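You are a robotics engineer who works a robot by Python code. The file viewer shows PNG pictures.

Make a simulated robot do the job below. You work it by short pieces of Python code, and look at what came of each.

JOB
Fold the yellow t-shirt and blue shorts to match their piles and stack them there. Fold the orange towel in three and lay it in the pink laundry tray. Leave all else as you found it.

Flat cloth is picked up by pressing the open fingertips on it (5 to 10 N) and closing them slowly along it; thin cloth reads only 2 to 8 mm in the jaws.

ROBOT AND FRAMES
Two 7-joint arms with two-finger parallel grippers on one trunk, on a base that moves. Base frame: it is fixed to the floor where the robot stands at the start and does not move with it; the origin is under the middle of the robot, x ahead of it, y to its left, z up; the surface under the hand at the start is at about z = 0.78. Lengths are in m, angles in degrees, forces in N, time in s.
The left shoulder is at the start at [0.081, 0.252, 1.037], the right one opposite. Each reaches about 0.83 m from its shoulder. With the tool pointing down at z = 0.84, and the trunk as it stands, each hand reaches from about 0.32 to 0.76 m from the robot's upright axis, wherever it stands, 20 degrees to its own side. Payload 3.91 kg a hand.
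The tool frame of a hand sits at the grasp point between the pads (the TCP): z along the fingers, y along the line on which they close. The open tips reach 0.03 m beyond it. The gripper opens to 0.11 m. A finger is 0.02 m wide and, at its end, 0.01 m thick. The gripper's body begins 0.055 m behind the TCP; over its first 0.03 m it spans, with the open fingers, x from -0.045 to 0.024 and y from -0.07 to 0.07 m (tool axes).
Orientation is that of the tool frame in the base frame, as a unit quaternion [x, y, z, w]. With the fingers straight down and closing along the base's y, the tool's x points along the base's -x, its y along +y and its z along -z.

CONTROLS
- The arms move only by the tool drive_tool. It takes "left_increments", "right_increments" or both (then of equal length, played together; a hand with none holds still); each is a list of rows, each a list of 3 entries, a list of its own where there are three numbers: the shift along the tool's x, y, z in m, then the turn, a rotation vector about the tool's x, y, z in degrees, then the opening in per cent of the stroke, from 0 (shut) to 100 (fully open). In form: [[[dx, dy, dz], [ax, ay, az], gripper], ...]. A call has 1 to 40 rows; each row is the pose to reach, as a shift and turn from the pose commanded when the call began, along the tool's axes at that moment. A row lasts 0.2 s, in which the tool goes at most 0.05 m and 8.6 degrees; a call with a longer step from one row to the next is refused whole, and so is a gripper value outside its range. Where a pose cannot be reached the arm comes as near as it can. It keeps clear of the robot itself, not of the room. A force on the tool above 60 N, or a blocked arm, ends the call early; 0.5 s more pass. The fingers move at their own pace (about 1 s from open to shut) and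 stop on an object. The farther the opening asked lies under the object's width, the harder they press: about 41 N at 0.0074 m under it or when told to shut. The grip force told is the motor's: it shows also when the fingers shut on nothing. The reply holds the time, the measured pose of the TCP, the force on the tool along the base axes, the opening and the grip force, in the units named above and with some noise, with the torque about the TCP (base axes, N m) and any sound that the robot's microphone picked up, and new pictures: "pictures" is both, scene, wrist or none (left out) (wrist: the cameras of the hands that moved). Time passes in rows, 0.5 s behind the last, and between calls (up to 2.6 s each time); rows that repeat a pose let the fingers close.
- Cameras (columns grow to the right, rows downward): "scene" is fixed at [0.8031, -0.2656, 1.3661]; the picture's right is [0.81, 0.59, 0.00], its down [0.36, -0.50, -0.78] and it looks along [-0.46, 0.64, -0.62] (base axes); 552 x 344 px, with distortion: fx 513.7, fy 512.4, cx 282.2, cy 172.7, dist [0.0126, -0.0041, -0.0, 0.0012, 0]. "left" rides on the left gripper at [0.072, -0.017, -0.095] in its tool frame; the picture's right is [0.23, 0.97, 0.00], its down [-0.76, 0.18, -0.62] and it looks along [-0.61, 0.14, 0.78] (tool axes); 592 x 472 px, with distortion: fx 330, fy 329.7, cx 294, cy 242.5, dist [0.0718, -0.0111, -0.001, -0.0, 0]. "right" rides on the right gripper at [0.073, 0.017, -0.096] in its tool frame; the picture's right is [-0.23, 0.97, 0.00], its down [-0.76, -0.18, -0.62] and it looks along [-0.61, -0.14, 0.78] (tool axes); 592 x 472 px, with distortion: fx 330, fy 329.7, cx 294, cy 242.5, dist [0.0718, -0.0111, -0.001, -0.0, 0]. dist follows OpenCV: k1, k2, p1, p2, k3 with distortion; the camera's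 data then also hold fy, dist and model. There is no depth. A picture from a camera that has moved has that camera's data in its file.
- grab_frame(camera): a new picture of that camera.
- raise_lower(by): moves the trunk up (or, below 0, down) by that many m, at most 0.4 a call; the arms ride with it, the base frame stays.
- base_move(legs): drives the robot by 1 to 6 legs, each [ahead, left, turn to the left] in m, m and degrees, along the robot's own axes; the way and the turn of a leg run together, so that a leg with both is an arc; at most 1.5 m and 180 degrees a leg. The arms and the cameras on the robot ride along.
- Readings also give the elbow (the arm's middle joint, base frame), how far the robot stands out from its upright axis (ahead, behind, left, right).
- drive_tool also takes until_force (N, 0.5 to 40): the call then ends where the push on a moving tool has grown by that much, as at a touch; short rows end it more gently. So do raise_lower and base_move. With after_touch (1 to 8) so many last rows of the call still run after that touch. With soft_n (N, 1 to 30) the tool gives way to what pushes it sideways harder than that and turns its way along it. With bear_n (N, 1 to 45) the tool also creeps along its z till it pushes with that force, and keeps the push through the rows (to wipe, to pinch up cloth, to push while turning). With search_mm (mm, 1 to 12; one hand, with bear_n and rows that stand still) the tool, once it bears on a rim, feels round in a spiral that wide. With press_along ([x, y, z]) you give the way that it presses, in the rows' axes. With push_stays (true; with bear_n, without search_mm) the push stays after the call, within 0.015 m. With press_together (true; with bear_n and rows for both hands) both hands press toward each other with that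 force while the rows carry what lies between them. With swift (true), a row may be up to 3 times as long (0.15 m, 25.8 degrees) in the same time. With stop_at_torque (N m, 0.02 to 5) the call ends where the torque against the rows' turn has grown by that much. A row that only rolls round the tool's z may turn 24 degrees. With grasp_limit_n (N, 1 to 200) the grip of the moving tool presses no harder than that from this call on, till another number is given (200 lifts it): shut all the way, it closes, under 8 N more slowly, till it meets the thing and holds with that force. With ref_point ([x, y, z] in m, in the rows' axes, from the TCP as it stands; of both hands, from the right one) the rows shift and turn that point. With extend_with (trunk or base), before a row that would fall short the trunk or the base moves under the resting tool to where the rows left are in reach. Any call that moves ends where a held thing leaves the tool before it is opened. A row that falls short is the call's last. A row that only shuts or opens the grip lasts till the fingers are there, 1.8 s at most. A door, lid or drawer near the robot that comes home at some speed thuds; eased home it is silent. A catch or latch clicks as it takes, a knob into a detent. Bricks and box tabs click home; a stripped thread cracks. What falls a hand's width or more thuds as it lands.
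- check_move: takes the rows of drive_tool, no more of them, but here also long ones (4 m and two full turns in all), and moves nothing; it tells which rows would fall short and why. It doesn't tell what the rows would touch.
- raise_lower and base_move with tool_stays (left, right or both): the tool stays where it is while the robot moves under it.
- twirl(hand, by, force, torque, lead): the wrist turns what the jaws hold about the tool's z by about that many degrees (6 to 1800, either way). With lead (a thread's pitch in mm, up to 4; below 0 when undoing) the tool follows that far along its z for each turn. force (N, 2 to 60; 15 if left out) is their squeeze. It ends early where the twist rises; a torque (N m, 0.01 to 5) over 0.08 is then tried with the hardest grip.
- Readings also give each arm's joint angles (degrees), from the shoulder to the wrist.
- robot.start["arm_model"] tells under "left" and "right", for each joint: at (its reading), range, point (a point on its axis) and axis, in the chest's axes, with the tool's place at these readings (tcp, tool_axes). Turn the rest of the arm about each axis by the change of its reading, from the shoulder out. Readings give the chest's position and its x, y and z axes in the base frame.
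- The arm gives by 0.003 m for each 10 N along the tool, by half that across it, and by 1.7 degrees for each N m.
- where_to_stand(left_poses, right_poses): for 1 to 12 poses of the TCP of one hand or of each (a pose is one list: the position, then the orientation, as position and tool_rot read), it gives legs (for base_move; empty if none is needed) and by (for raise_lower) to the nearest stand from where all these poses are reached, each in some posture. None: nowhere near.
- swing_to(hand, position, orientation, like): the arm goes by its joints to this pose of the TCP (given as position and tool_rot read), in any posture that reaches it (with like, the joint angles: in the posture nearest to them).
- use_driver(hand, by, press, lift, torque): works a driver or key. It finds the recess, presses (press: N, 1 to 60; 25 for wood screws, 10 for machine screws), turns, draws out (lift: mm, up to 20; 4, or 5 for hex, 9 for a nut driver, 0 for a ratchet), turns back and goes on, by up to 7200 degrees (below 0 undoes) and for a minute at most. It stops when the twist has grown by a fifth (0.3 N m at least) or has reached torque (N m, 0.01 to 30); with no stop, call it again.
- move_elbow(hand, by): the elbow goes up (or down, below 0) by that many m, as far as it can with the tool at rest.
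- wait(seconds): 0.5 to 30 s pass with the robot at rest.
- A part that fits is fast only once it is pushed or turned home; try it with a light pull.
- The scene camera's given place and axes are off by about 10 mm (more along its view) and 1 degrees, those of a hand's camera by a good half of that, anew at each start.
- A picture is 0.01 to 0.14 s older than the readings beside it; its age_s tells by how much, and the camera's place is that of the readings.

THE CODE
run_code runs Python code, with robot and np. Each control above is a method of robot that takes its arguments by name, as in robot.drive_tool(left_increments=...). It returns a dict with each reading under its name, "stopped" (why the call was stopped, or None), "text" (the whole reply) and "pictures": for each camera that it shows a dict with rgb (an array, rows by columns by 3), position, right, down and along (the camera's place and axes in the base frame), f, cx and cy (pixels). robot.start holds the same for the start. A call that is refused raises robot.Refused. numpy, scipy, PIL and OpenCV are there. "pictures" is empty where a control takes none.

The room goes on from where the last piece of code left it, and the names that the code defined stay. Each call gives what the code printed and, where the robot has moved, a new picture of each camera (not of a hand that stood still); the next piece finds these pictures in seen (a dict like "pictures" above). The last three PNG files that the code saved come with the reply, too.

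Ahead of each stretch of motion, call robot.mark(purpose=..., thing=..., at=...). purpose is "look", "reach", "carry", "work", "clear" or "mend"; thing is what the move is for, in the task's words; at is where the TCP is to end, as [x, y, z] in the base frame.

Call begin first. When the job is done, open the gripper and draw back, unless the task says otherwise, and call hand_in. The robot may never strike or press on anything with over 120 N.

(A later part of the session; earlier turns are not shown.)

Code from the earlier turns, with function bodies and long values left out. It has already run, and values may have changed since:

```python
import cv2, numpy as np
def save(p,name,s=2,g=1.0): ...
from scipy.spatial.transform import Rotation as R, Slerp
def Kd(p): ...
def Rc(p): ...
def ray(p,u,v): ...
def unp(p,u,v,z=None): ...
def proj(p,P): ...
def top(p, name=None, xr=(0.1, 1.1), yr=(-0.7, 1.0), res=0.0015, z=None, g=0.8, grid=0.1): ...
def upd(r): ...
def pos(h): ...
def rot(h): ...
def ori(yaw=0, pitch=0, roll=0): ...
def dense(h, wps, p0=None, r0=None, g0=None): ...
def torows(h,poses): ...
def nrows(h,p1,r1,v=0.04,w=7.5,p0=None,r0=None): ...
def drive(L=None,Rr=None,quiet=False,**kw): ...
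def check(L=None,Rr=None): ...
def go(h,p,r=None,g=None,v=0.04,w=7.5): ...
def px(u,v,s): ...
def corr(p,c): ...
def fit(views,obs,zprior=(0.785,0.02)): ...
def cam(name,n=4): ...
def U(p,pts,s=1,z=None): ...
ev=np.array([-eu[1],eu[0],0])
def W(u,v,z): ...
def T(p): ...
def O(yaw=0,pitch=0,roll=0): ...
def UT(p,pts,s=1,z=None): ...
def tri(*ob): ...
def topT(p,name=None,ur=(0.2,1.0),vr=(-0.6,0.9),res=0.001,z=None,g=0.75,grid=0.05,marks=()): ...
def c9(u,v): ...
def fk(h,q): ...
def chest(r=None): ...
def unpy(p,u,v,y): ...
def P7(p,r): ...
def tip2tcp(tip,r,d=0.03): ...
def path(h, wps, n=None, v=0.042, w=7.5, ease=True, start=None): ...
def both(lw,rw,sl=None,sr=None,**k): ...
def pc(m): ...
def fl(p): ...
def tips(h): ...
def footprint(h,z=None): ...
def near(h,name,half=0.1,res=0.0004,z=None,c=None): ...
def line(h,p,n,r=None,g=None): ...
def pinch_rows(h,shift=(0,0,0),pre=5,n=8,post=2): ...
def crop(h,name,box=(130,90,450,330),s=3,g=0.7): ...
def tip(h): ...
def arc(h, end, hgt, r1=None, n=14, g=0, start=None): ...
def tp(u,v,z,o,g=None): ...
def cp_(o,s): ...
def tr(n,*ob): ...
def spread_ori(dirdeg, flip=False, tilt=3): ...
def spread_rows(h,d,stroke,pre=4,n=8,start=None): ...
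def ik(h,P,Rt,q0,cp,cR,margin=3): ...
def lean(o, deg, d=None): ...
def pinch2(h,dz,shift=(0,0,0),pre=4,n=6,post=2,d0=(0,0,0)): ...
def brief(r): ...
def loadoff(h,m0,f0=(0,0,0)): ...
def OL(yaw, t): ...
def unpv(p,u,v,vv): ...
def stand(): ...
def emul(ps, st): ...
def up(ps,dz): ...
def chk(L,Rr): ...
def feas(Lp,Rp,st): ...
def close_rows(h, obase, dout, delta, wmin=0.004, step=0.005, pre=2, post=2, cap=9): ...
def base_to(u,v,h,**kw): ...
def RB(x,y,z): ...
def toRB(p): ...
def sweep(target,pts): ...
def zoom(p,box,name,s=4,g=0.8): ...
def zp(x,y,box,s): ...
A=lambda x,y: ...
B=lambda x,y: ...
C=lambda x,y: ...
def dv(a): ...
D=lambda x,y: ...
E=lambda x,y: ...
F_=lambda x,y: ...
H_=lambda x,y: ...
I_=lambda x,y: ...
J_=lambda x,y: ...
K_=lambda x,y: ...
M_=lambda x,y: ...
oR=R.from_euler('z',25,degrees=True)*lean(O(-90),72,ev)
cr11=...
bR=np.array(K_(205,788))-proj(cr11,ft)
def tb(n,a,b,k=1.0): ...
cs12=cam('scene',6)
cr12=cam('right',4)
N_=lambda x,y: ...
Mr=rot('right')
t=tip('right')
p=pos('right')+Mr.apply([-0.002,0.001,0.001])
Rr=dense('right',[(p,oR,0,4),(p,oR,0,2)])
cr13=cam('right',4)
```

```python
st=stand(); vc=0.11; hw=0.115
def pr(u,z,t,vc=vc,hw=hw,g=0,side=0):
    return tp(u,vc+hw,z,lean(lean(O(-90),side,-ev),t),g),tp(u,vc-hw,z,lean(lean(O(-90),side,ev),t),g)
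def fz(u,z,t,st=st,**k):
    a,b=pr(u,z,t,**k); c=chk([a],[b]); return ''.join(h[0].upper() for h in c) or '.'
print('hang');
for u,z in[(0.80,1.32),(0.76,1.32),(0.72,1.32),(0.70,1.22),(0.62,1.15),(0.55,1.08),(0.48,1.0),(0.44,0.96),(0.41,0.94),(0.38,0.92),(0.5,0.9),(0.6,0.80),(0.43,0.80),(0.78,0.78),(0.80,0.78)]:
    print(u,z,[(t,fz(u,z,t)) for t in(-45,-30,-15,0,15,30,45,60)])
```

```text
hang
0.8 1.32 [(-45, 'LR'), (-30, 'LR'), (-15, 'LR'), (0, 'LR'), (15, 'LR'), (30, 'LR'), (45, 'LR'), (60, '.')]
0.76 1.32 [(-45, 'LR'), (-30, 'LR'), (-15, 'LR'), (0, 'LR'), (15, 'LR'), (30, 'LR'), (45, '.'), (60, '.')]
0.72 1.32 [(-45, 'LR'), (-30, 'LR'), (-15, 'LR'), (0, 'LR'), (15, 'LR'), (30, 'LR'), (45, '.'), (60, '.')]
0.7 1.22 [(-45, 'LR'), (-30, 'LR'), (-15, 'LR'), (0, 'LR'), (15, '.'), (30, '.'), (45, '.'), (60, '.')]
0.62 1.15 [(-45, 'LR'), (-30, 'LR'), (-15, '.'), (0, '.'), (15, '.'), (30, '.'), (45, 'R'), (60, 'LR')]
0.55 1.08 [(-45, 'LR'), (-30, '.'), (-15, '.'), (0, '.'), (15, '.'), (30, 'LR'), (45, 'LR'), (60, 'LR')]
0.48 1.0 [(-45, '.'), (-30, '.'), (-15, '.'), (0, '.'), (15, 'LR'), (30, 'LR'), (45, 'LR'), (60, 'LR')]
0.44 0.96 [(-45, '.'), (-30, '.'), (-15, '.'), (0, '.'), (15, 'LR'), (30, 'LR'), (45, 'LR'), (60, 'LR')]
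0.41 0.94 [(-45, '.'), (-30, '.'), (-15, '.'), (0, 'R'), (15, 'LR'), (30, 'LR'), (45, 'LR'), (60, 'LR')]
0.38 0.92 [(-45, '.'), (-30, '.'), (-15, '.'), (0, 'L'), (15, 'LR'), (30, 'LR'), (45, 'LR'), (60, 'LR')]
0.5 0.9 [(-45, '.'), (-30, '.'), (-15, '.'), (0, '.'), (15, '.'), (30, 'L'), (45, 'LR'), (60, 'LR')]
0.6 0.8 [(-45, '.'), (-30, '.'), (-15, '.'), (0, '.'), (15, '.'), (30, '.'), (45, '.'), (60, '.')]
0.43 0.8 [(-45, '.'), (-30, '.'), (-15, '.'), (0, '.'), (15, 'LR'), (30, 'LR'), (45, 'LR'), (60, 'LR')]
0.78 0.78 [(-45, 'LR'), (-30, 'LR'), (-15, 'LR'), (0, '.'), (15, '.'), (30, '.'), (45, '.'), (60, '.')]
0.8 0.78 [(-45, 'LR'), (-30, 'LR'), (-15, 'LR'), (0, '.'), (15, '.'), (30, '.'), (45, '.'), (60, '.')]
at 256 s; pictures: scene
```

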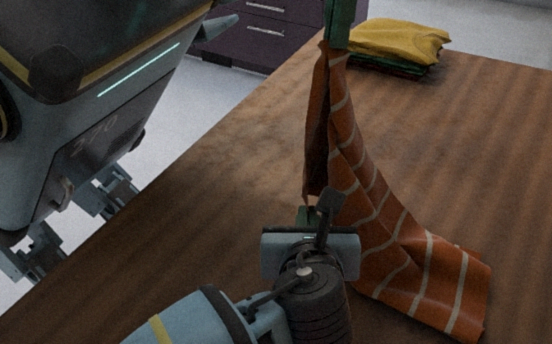

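```python
def sm(x): return 0.6*x+0.4*(3*x*x-2*x**3)
def slerp2(a,b,t): return Slerp([0,1],R.concatenate([a,b]))(np.clip(t,0,1))
tl,trr=T(tip('left')),T(tip('right')); mid0=(tl+trr)/2; d0=(tl-trr); D0=np.linalg.norm(d0); ph0=np.arctan2(d0[1],d0[2])
mid1=np.array([0.78,0.11,1.32]); of=lean(O(-90),58)
def lift_rows(n):
    L=[];Rr=[]
    for i in range(1,n+1):
        x=sm(i/n); xa=min(1,x/0.7); xa=3*xa*xa-2*xa**3
        ph=ph0+(np.pi/2-ph0)*xa; Dd=D0+(0.232-D0)*xa
        d=np.array([d0[0]*(1-xa),np.sin(ph)*Dd,np.cos(ph)*Dd]); m=mid0+(mid1-mid0)*x
        L.append(tp(*(m+d/2),slerp2(rot('left'),of,x),0)); Rr.append(tp(*(m-d/2),slerp2(rot('right'),of,x),0))
    return L,Rr
L,Rr=lift_rows(20)
def steps(h,P):
    q=[(pos(h),rot(h),0)]+P
    return max(np.linalg.norm(q[i+1][0]-q[i][0]) for i in range(len(P))),max(np.degrees((q[i][1].inv()*q[i+1][1]).magnitude()) for i in range(len(P)))
print(steps('left',L),steps('right',Rr),chk(L,Rr))
```

```text
(np.float64(0.021194108460327637), np.float64(3.6365231455575078)) (np.float64(0.04063761725586211), np.float64(6.113722102634121)) {}
at 256 s; pictures: scene
```

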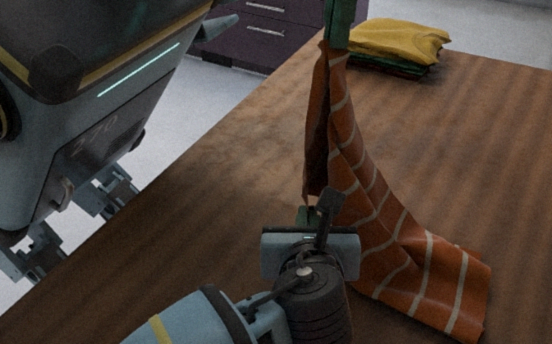

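```python
robot.mark(purpose='work',thing='orange towel (hang it out by two corners)',at=fl(Rr[-1][0]))
r=drive(L,Rr); print(T(r['right_elbow']),np.linalg.norm(tip('left')-tip('right')))
```

```text
t=260.5 stopped=None
 left p=[0.7093 0.3402 1.3369] zax=[ 0.84  0.13 -0.52] yax=[0.52 0.08 0.85] F=[0.1, -4.0, 0.2] w=0.0023 gf=35.2 J=[158  16 -70  63  64 -90 -47] el=[0.3841, 0.4809, 1.2339]
 right p=[0.7453 0.1128 1.3367] zax=[ 0.84  0.13 -0.53] yax=[0.52 0.08 0.85] F=[-0.1, 2.8, -1.5] w=0.0021 gf=22.1 J=[ 161   13  -76   59 -112   88  -46] el=[0.4731, -0.1279, 1.2471]
[ 0.44726739 -0.20033448  1.2471    ] 0.22998795086915153
at 261 s; pictures: scene, right, left
```

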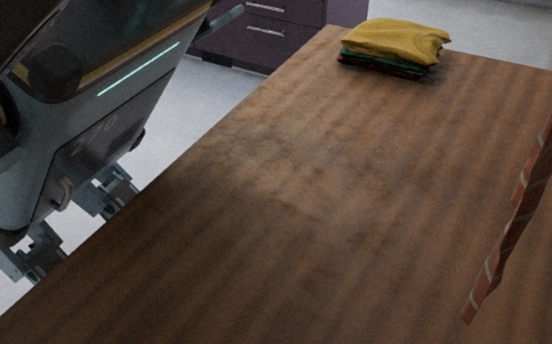

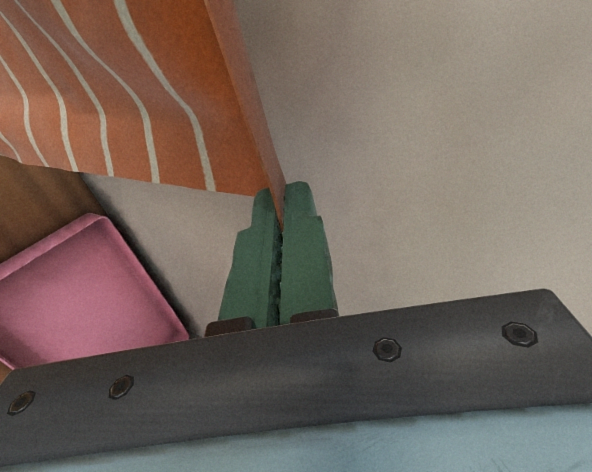

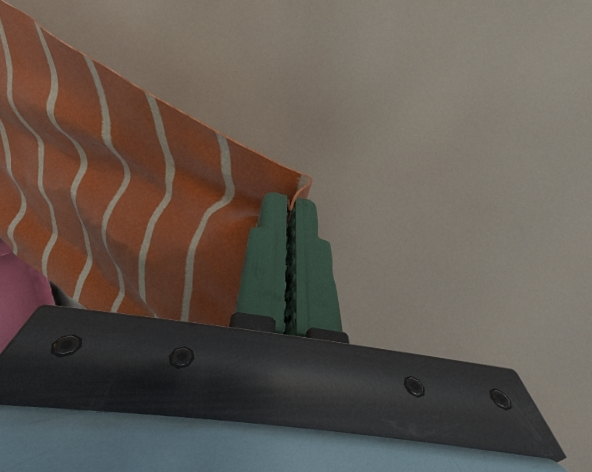

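```python
cs14=cam('scene',8); cr14=cam('right',4); cl14=cam('left',4)
zoom(cs14,(420,100,552,344),'a.png',4,0.55); save(cl14,'l.png',2,0.7); save(cr14,'r.png',2,0.7)
print(T(tip('left')),T(tip('right')))
```

```text
[0.77933459 0.22481941 1.32117636] [ 0.77918299 -0.00516811  1.3207571 ]
at 263 s; pictures: a.png, l.png, r.png
```

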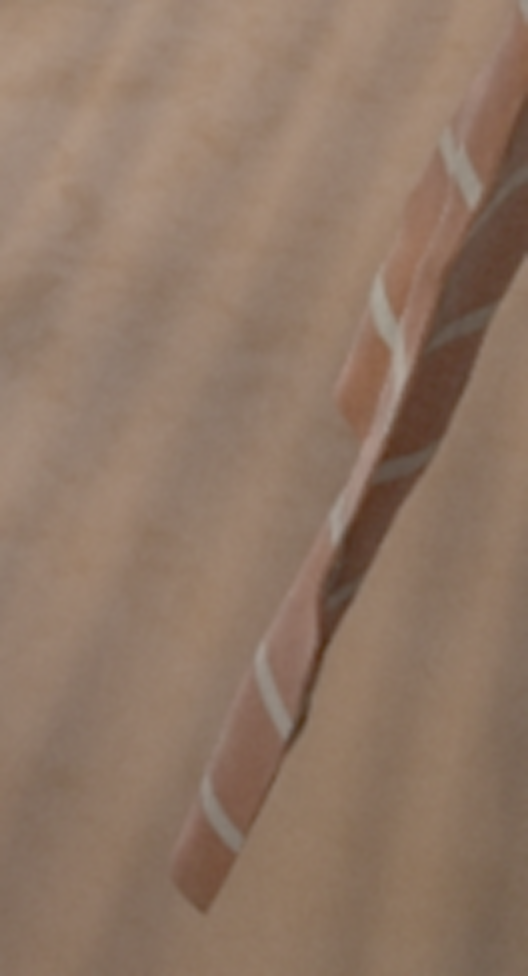

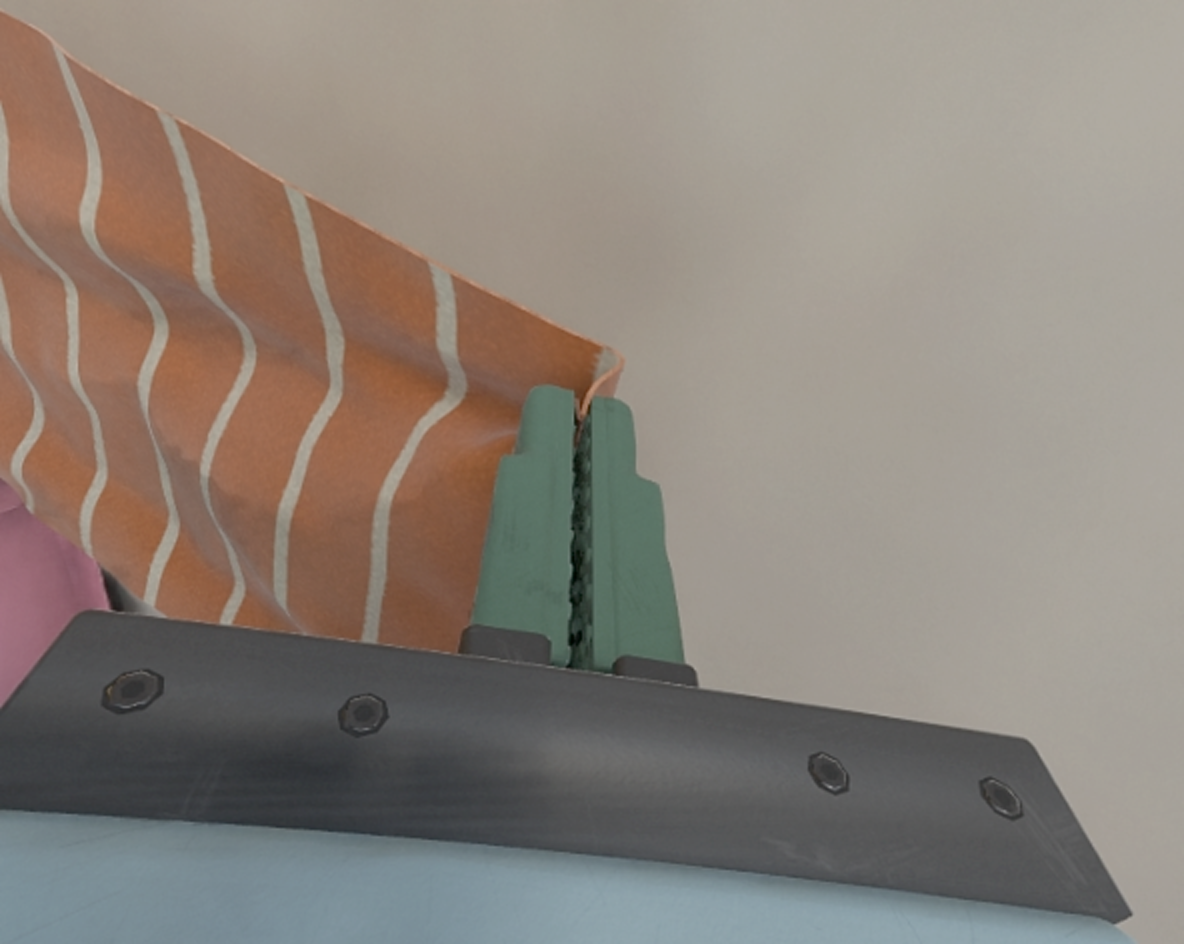

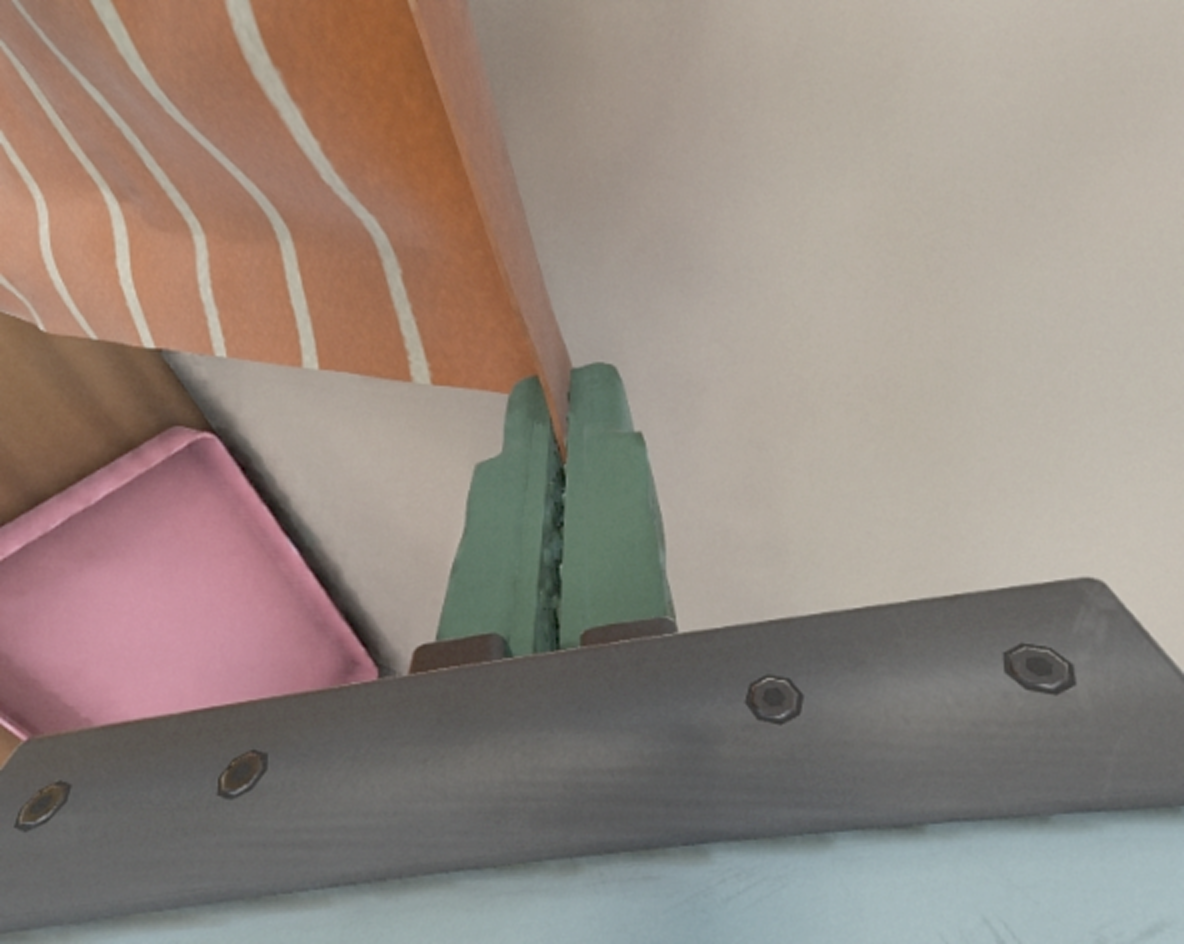

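```python
def onv(p,uv,v):
    r_=T(ray(p,*uv));o=T(p['position']);return o+r_*(v-o[1])/r_[1]
def onu(p,uv,u):
    r_=T(ray(p,*uv));o=T(p['position']);return o+r_*(u-o[0])/r_[0]
P_=lambda x,y: np.array(zp(x,y,(420,100),4))-np.array([2.5,2])
for v in(-0.015,0.0):
    print(v,[np.round(onv(cs14,P_(*q),v),3) for q in[(205,912),(240,845),(290,732),(335,595),(375,478),(428,345)]])
print([np.round(onv(cs14,P_(*q),0.235),3) for q in[(340,400),(378,275),(445,135)]])
print('left edge stripes',[np.round(onu(cl14,C(*q),0.783),3) for q in[(608,350),(440,263),(293,187),(168,112),(58,45)]])
print('right edge stripes',[np.round(onu(cr14,C(*q),0.783),3) for q in[(422,385),(310,369),(219,356),(147,348),(92,339),(42,328)]])
```

```text
-0.015 [array([ 0.789, -0.015,  0.887]), array([ 0.79 , -0.015,  0.917]), array([ 0.791, -0.015,  0.962]), array([ 0.789, -0.015,  1.01 ]), array([ 0.787, -0.015,  1.046]), array([ 0.787, -0.015,  1.083])]
0.0 [array([0.79 , 0.   , 0.868]), array([0.792, 0.   , 0.899]), array([ 0.793, -0.   ,  0.947]), array([0.79 , 0.   , 0.996]), array([0.788, 0.   , 1.033]), array([0.788, 0.   , 1.072])]
[array([0.79 , 0.235, 0.866]), array([0.787, 0.235, 0.922]), array([0.791, 0.235, 0.981])]
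left edge stripes [array([0.783, 0.234, 1.323]), array([0.783, 0.234, 1.275]), array([0.783, 0.234, 1.226]), array([0.783, 0.236, 1.181]), array([0.783, 0.238, 1.137])]
right edge stripes [array([ 0.783, -0.013,  1.263]), array([ 0.783, -0.014,  1.212]), array([ 0.783, -0.014,  1.158]), array([ 0.783, -0.016,  1.105]), array([ 0.783, -0.016,  1.057]), array([ 0.783, -0.015,  1.009])]
at 263 s; pictures: none, as the robot has not moved
```

```python
hw=0.1135
way=[(0.795,1.265,54),(0.78,1.225,46),(0.70,1.15,28),(0.60,1.06,12),(0.51,0.985,0),(0.44,0.925,-12)]
LW=[pr(u,z,t,hw=hw)[0] for u,z,t in way]; RW=[pr(u,z,t,hw=hw)[1] for u,z,t in way]
L,Rr=both(LW,RW,v=0.026,w=5)
c=chk(L,Rr); print(len(L),c)
if not c:
    robot.mark(purpose='work',thing='orange towel (lay it flat)',at=fl(Rr[-1][0]))
    r=drive(L,Rr); print(T(r['right_elbow']),np.linalg.norm(tip('left')-tip('right')))
```

```text
22 {}
t=267.7 stopped=None
 left p=[0.4051 0.2894 0.9554] zax=[-0.21 -0.03 -0.98] yax=[ 0.96  0.16 -0.21] F=[0.5, -0.5, 0.7] w=0.0023 gf=34.3 J=[135  37 -82 128 119 -96   4] el=[0.3799, 0.5941, 1.101]
 right p=[0.4427 0.0658 0.9539] zax=[-0.21 -0.03 -0.98] yax=[ 0.97  0.15 -0.21] F=[-0.2, 0.7, -0.3] w=0.0021 gf=21.6 J=[136  33 -83 126 -62  94   5] el=[0.5201, -0.233, 1.105]
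[ 0.47724748 -0.31149295  1.105     ] 0.22666145632149853
at 268 s; pictures: scene, right, left
```

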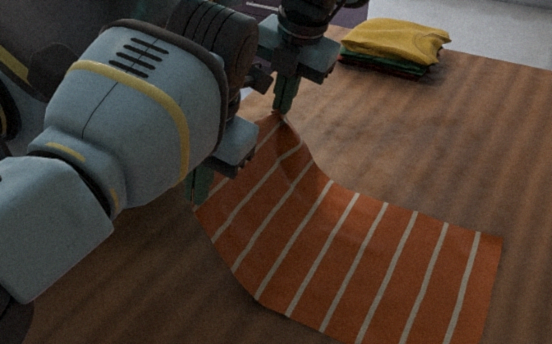

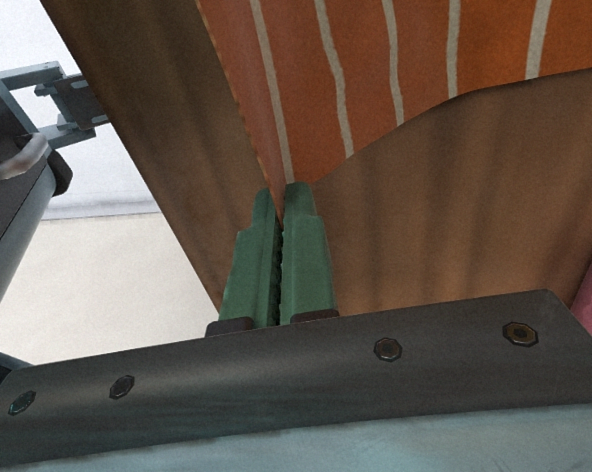

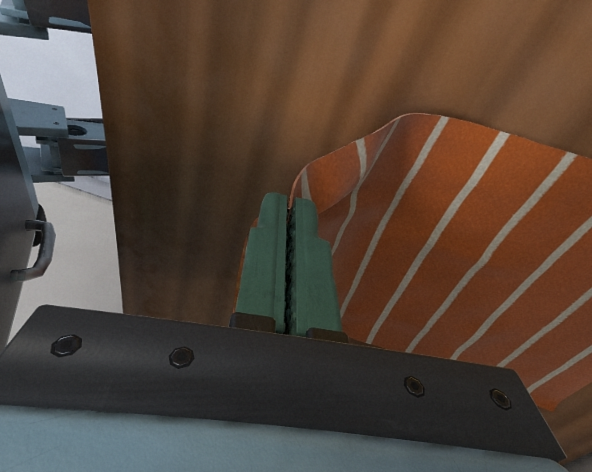

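```python
cs15=cam('scene',8); cl15=cam('left',4); cr15=cam('right',4)
topT(cs15,'a.png',ur=(0.38,0.86),vr=(-0.10,0.32),res=0.0005,z=0.781,g=0.6)
topT(cl15,'b.png',ur=(0.38,0.86),vr=(-0.10,0.32),res=0.0005,z=0.781,g=0.6)
topT(cr15,'c.png',ur=(0.38,0.86),vr=(-0.10,0.32),res=0.0005,z=0.781,g=0.6)
for h in('left','right'): print(T(tip(h)),proj(cs15,tip(h)))
```

```text
[0.4389959  0.22249018 0.92608818] [276.34775135 103.55499357]
[ 0.44132867 -0.00415406  0.9245509 ] [194.54802762 190.64208068]
at 268 s; pictures: a.png, b.png, c.png
```

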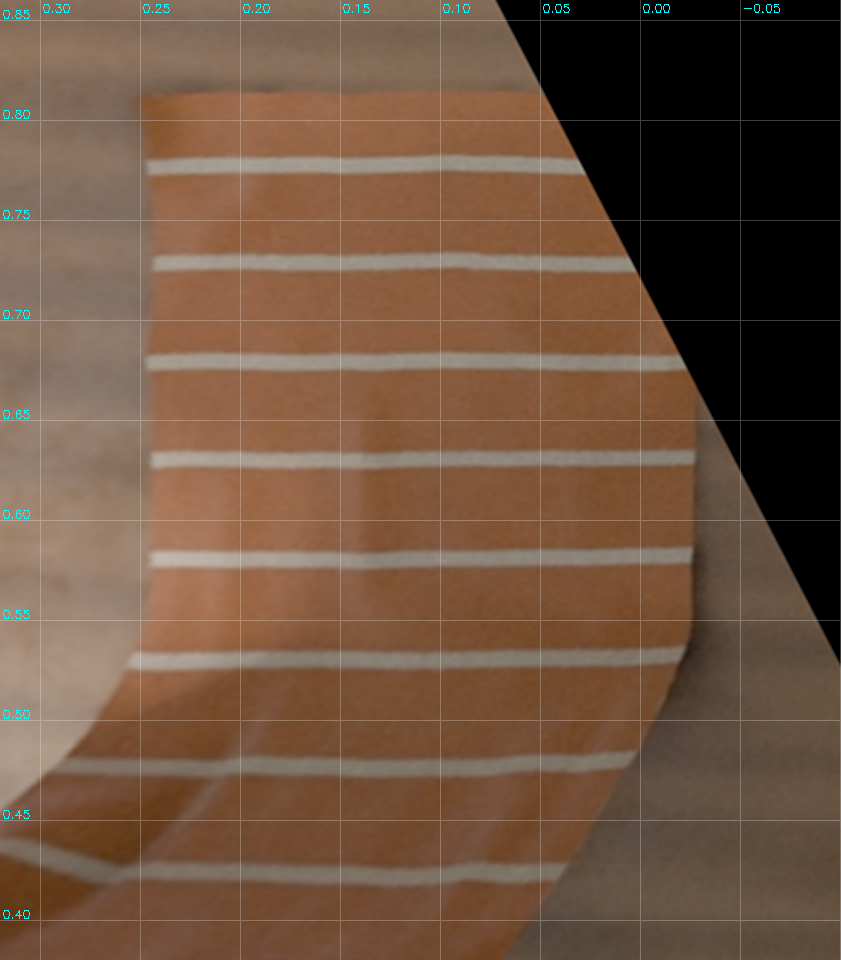

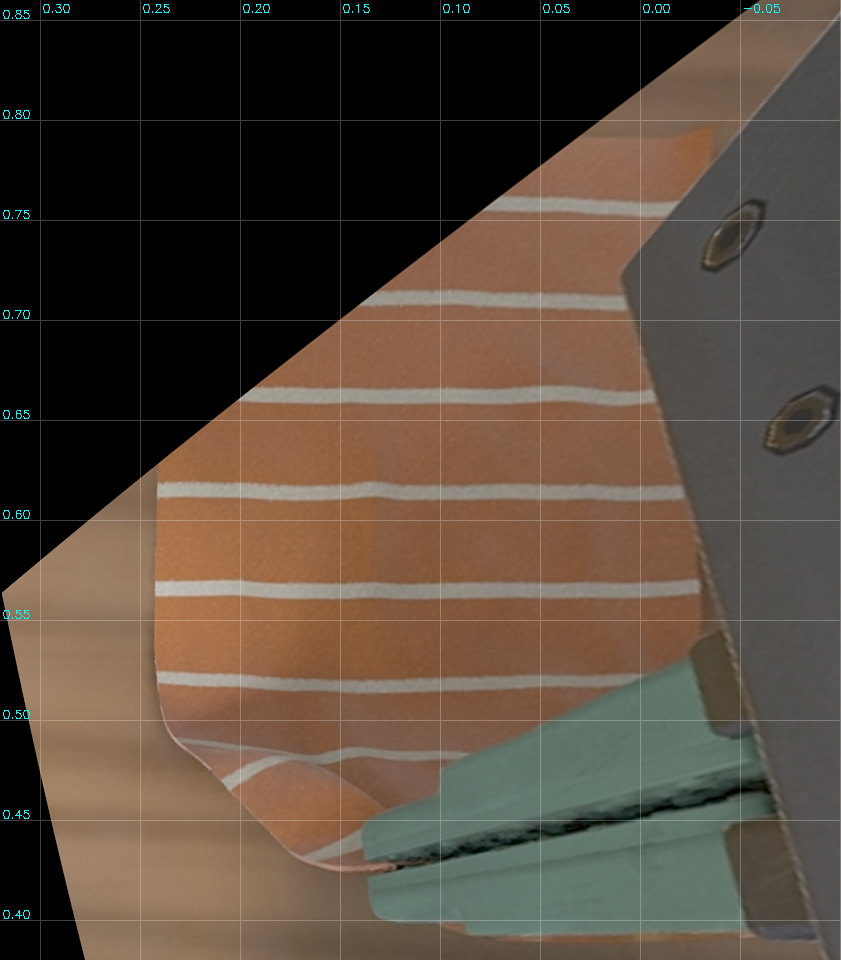

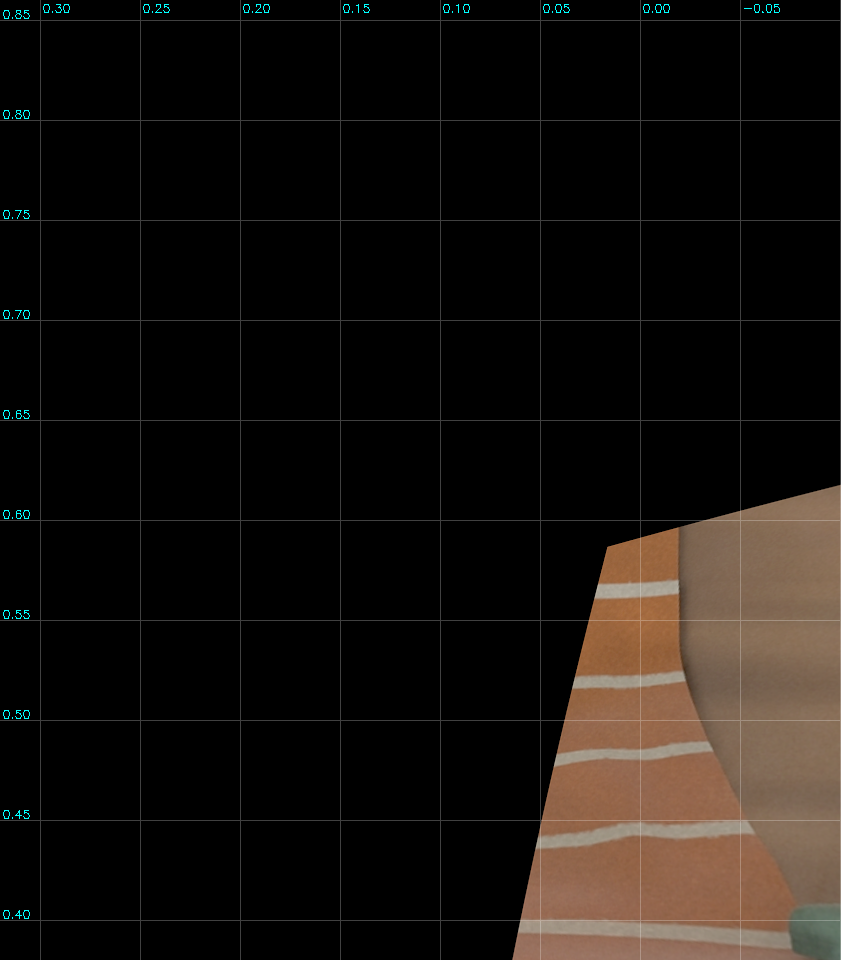

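```python
zoom(cs15,(170,80,360,260),'a.png',6,0.55)
way=[(0.452,0.897,-17,0.108),(0.52,0.875,-30,0.105),(0.58,0.84,-41,0.103),(0.612,0.797,-47,0.103)]
LW=[pr(u,z,t,hw=hw,vc=v)[0] for u,z,t,v in way]; RW=[pr(u,z,t,hw=hw,vc=v)[1] for u,z,t,v in way]
L,Rr=both(LW,RW,v=0.022,w=5)
c=chk(L,Rr); print(len(L),c)
if not c:
    robot.mark(purpose='work',thing='orange towel (first fold)',at=fl(Rr[-1][0]))
    r=drive(L,Rr); print(T(r['right_elbow']),T(tip('left')),T(tip('right')))
```

```text
13 {}
t=271.3 stopped=None
 left p=[0.592  0.3131 0.8178] zax=[-0.72 -0.12 -0.68] yax=[ 0.68  0.11 -0.73] F=[0.1, -0.8, 0.1] w=0.0023 gf=35.0 J=[ 121   11 -104   52  128 -113  -47] el=[0.4561, 0.4631, 1.014]
 right p=[0.6272 0.0877 0.8169] zax=[-0.72 -0.12 -0.68] yax=[ 0.68  0.1  -0.73] F=[-0.7, 1.5, -2.2] w=0.0021 gf=21.8 J=[ 122    9 -108   50  -49  112  -48] el=[0.5451, -0.0929, 1.0199]
[ 0.52385615 -0.17702867  1.0199    ] [0.61179278 0.21660042 0.79729485] [ 0.61128894 -0.01165251  0.79640625]
at 271 s; pictures: scene, right, left, a.png
```

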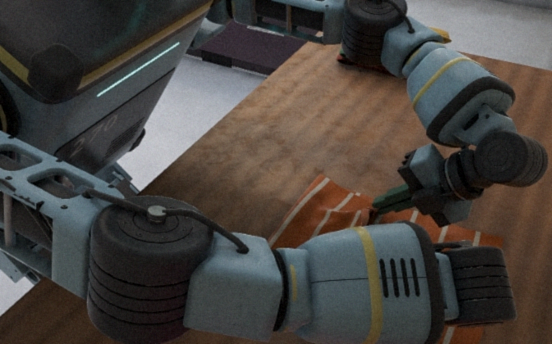

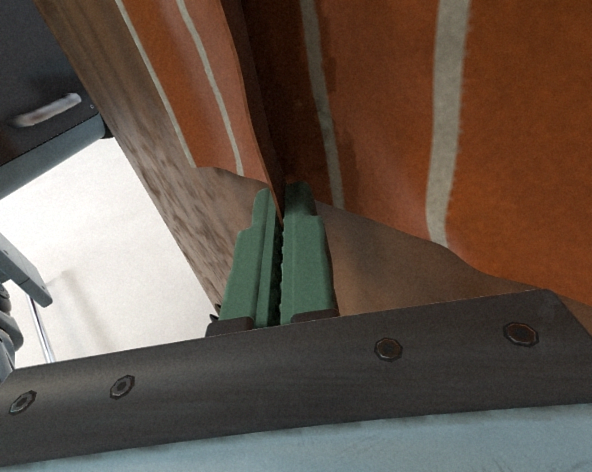

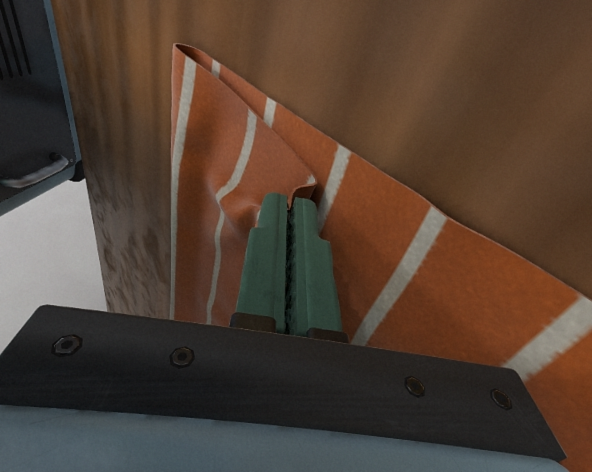

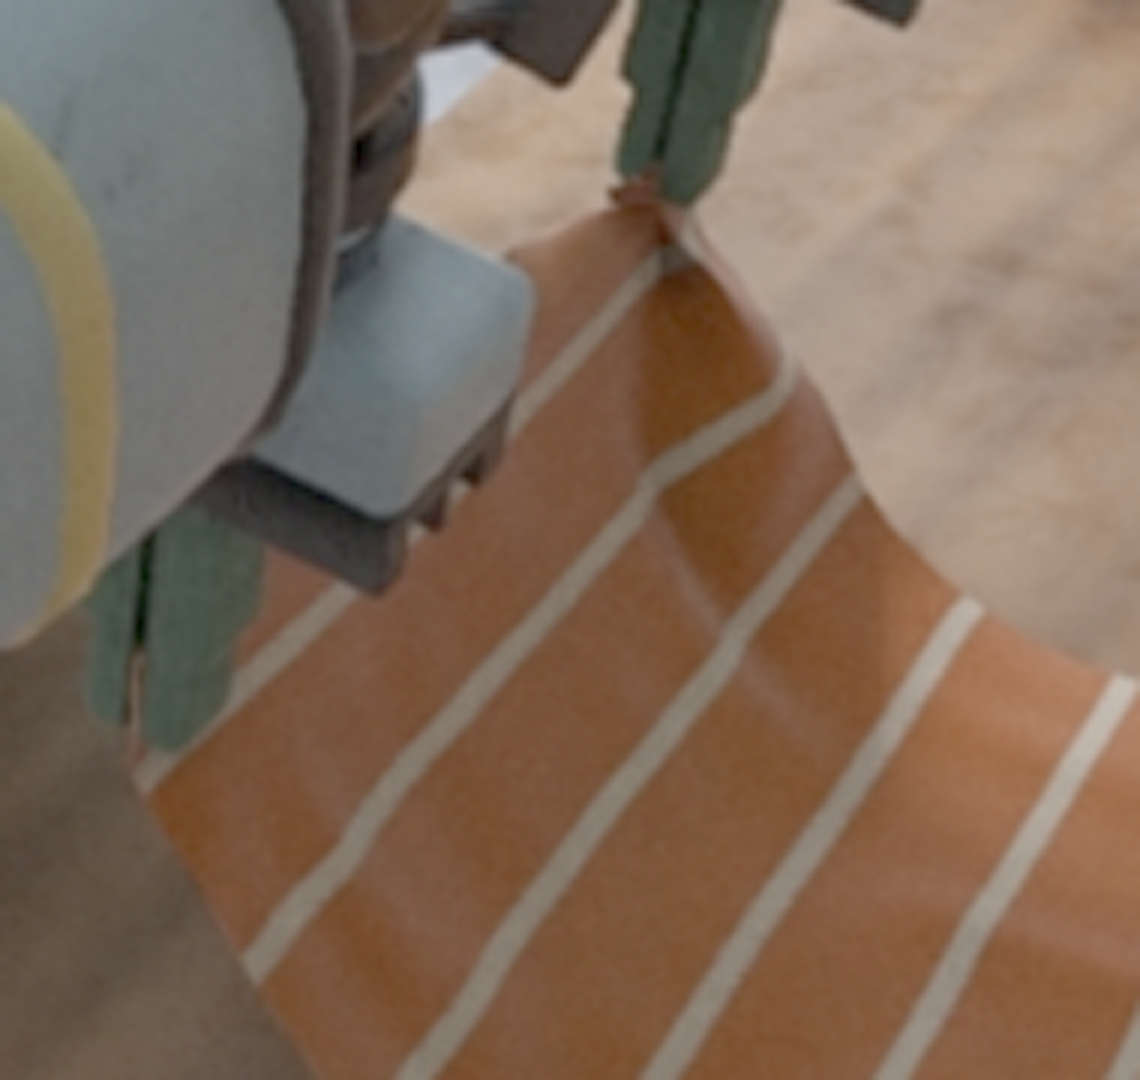

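```python
cs16=cam('scene',8); cl16=cam('left',4); cr16=cam('right',4)
topT(cl16,'b.png',ur=(0.44,0.72),vr=(0.05,0.30),res=0.0003,z=0.783,g=0.6,grid=0.02)
topT(cr16,'c.png',ur=(0.44,0.72),vr=(-0.08,0.10),res=0.0003,z=0.783,g=0.6,grid=0.02)
zoom(cl16,(150,20,400,330),'a.png',4,0.6)
```

```text
at 272 s; pictures: b.png, c.png, a.png
```

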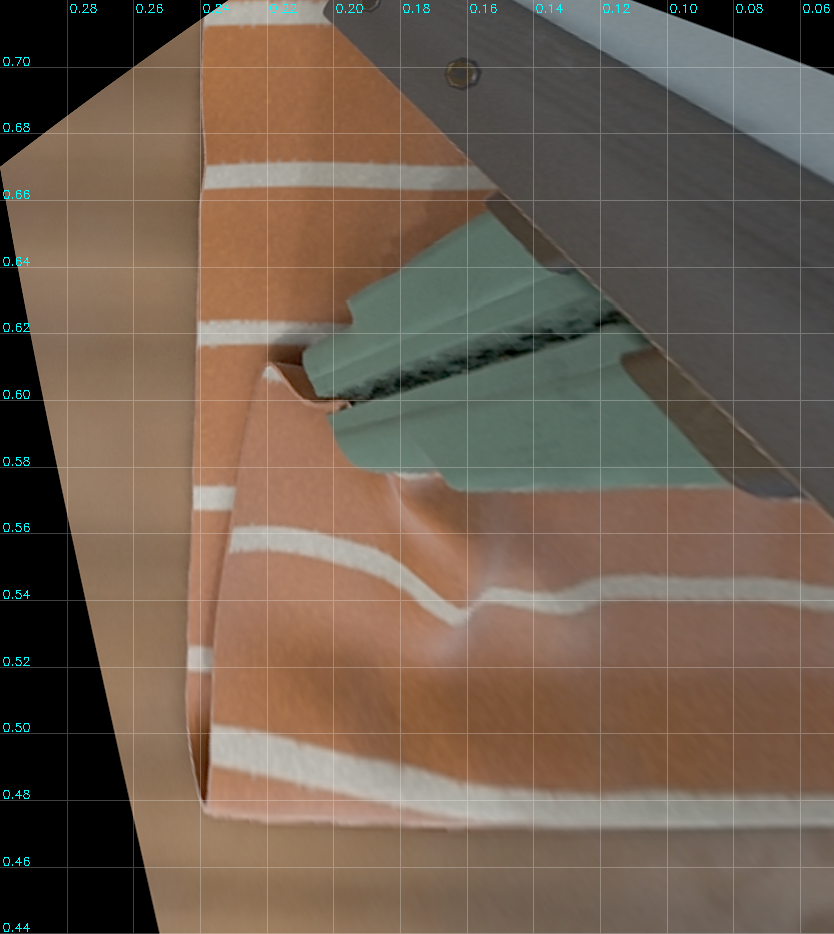

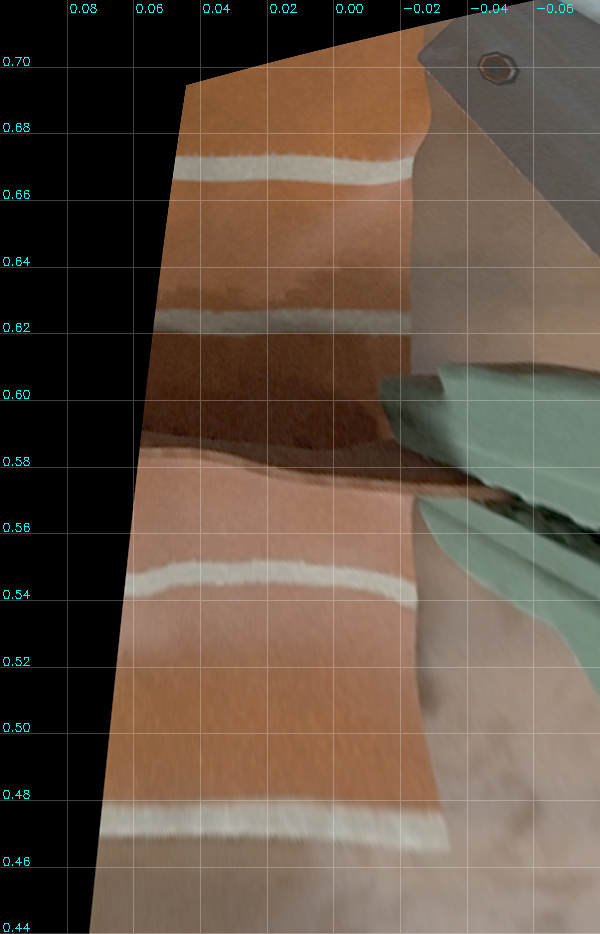

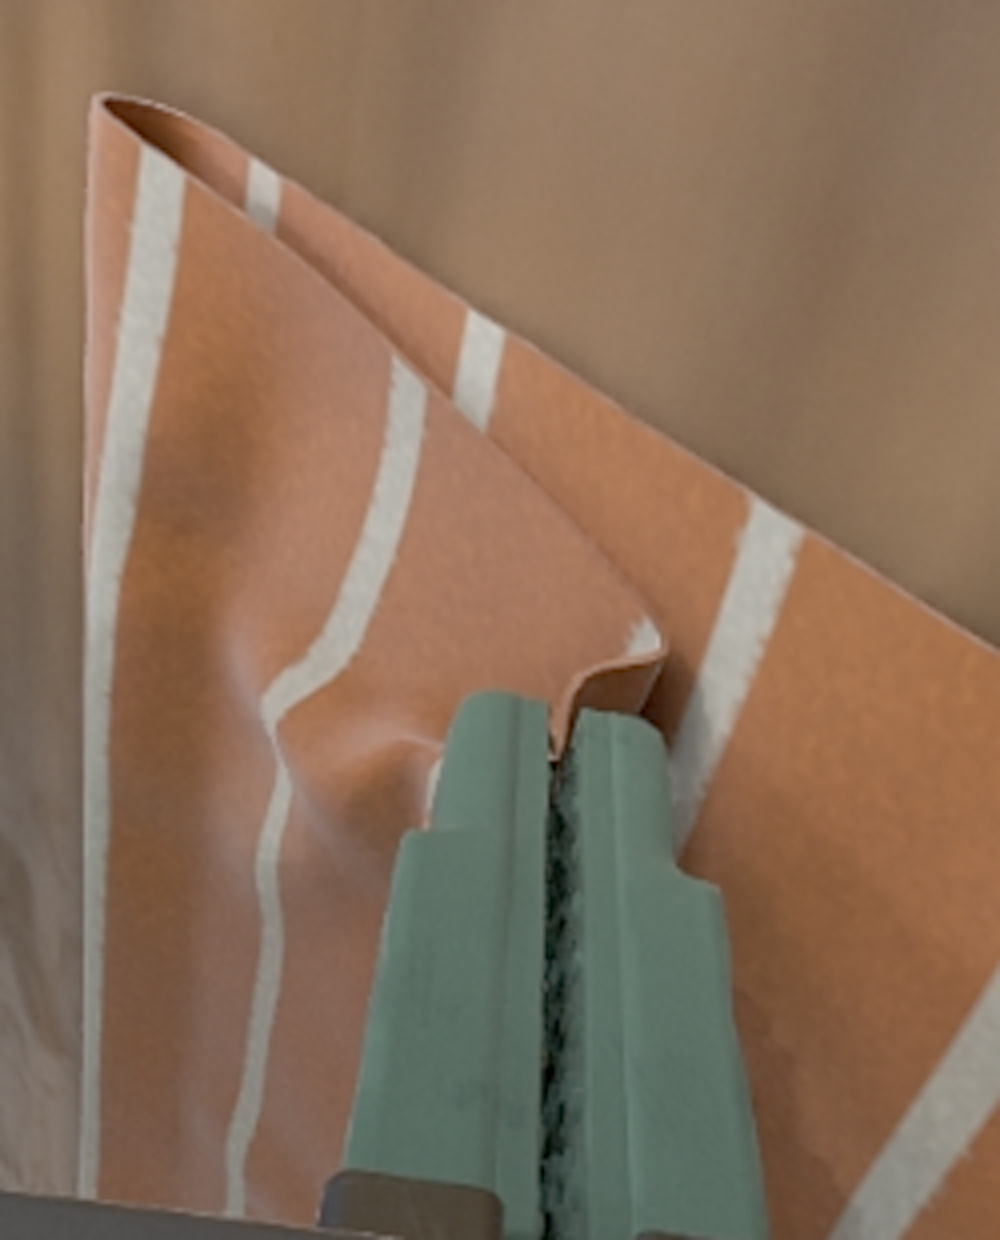

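```python
robot.mark(purpose='clear',thing='orange towel (first fold)',at=fl(W(0.69,0.0,0.88)))
g1=pc(0.018)
a,b=pr(0.613,0.799,-47,hw=hw,vc=0.103,g=g1)
L0=dense('left',[(a[0],a[1],g1,2),(None,None,None,1)]); R0=dense('right',[(b[0],b[1],g1,2),(None,None,None,1)])
way=[(0.648,0.806,-45,0.103,hw,g1),(0.685,0.85,-18,0.108,0.122,pc(0.04))]
LW=[pr(u,z,t,hw=h_,vc=v,g=g)[0] for u,z,t,v,h_,g in way]; RW=[pr(u,z,t,hw=h_,vc=v,g=g)[1] for u,z,t,v,h_,g in way]
L,Rr=both(LW,RW,sl=L0[-1],sr=R0[-1],v=0.016,w=6)
L=L0+L;Rr=R0+Rr
c=chk(L,Rr); print(len(L),c)
if not c:
    r=drive(L,Rr)
    cs17=cam('scene',6); cl17=cam('left',4); cr17=cam('right',4)
    save(cl17,'l.png',2,0.7); save(cr17,'r.png',2,0.7)
```

```text
11 {}
t=274.7 stopped=None
 left p=[0.6496 0.3359 0.8779] zax=[-0.31 -0.05 -0.95] yax=[ 0.94  0.15 -0.31] F=[0.4, 0.2, 0.2] w=0.0403 gf=0.0 J=[ 138   16 -114   64  124  -92  -48] el=[0.44, 0.4911, 1.108]
 right p=[0.6881 0.095  0.8781] zax=[-0.31 -0.05 -0.95] yax=[ 0.94  0.15 -0.31] F=[-0.1, 0.3, -0.8] w=0.0400 gf=0.1 J=[ 140   12 -119   62  -51   90  -49] el=[0.537, -0.1152, 1.1172]
at 275 s; pictures: scene, right, left, l.png, r.png
```

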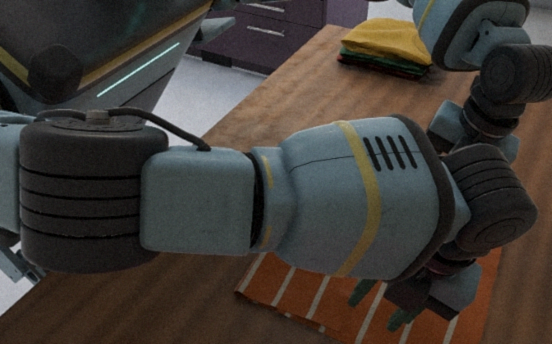

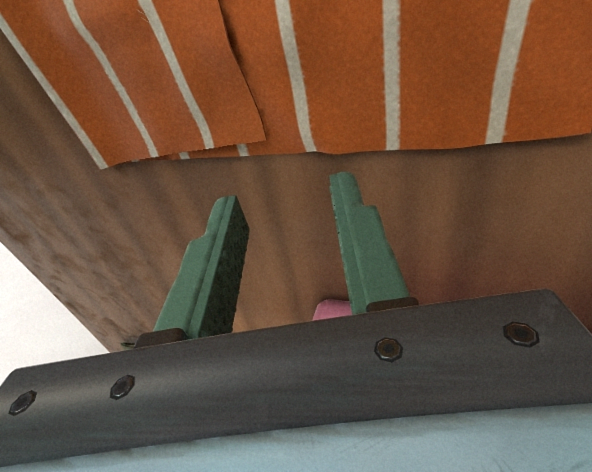

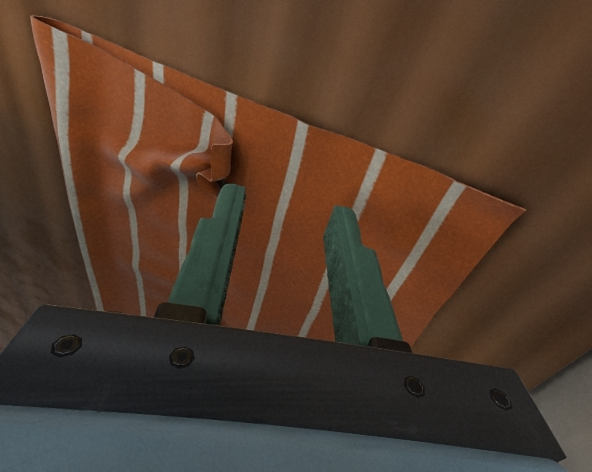

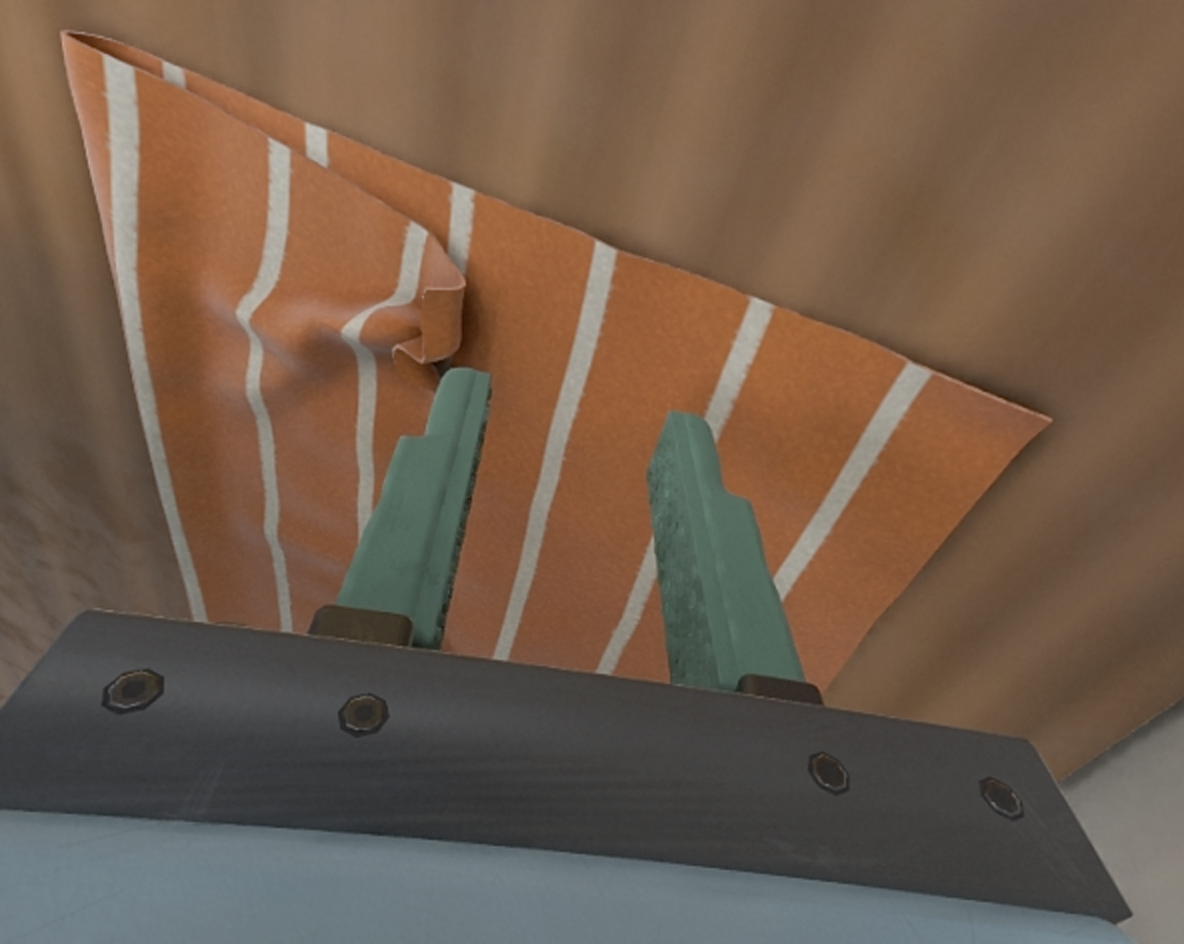

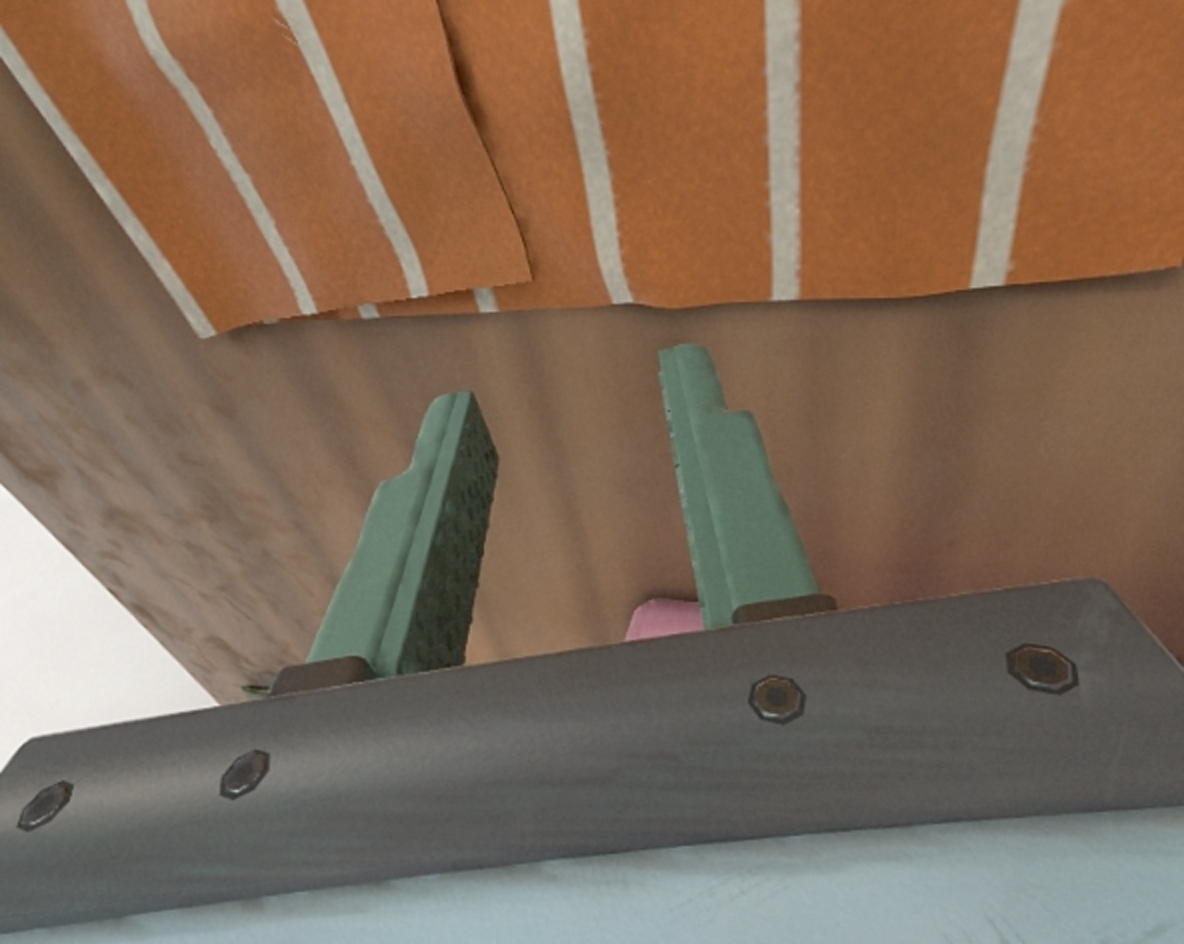

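```python
cl17=cam('left',6); cr17=cam('right',4)
topT(cl17,'b.png',ur=(0.46,0.83),vr=(0.05,0.30),res=0.0004,z=0.783,g=0.6,grid=0.02)
topT(cr17,'c.png',ur=(0.46,0.83),vr=(-0.08,0.10),res=0.0004,z=0.783,g=0.6,grid=0.02)
zoom(cl17,(110,70,270,230),'a.png',7,0.6); print(T(cl17['position']))
```

```text
[0.70942742 0.30510776 0.97941908]
at 275 s; pictures: b.png, c.png, a.png
```

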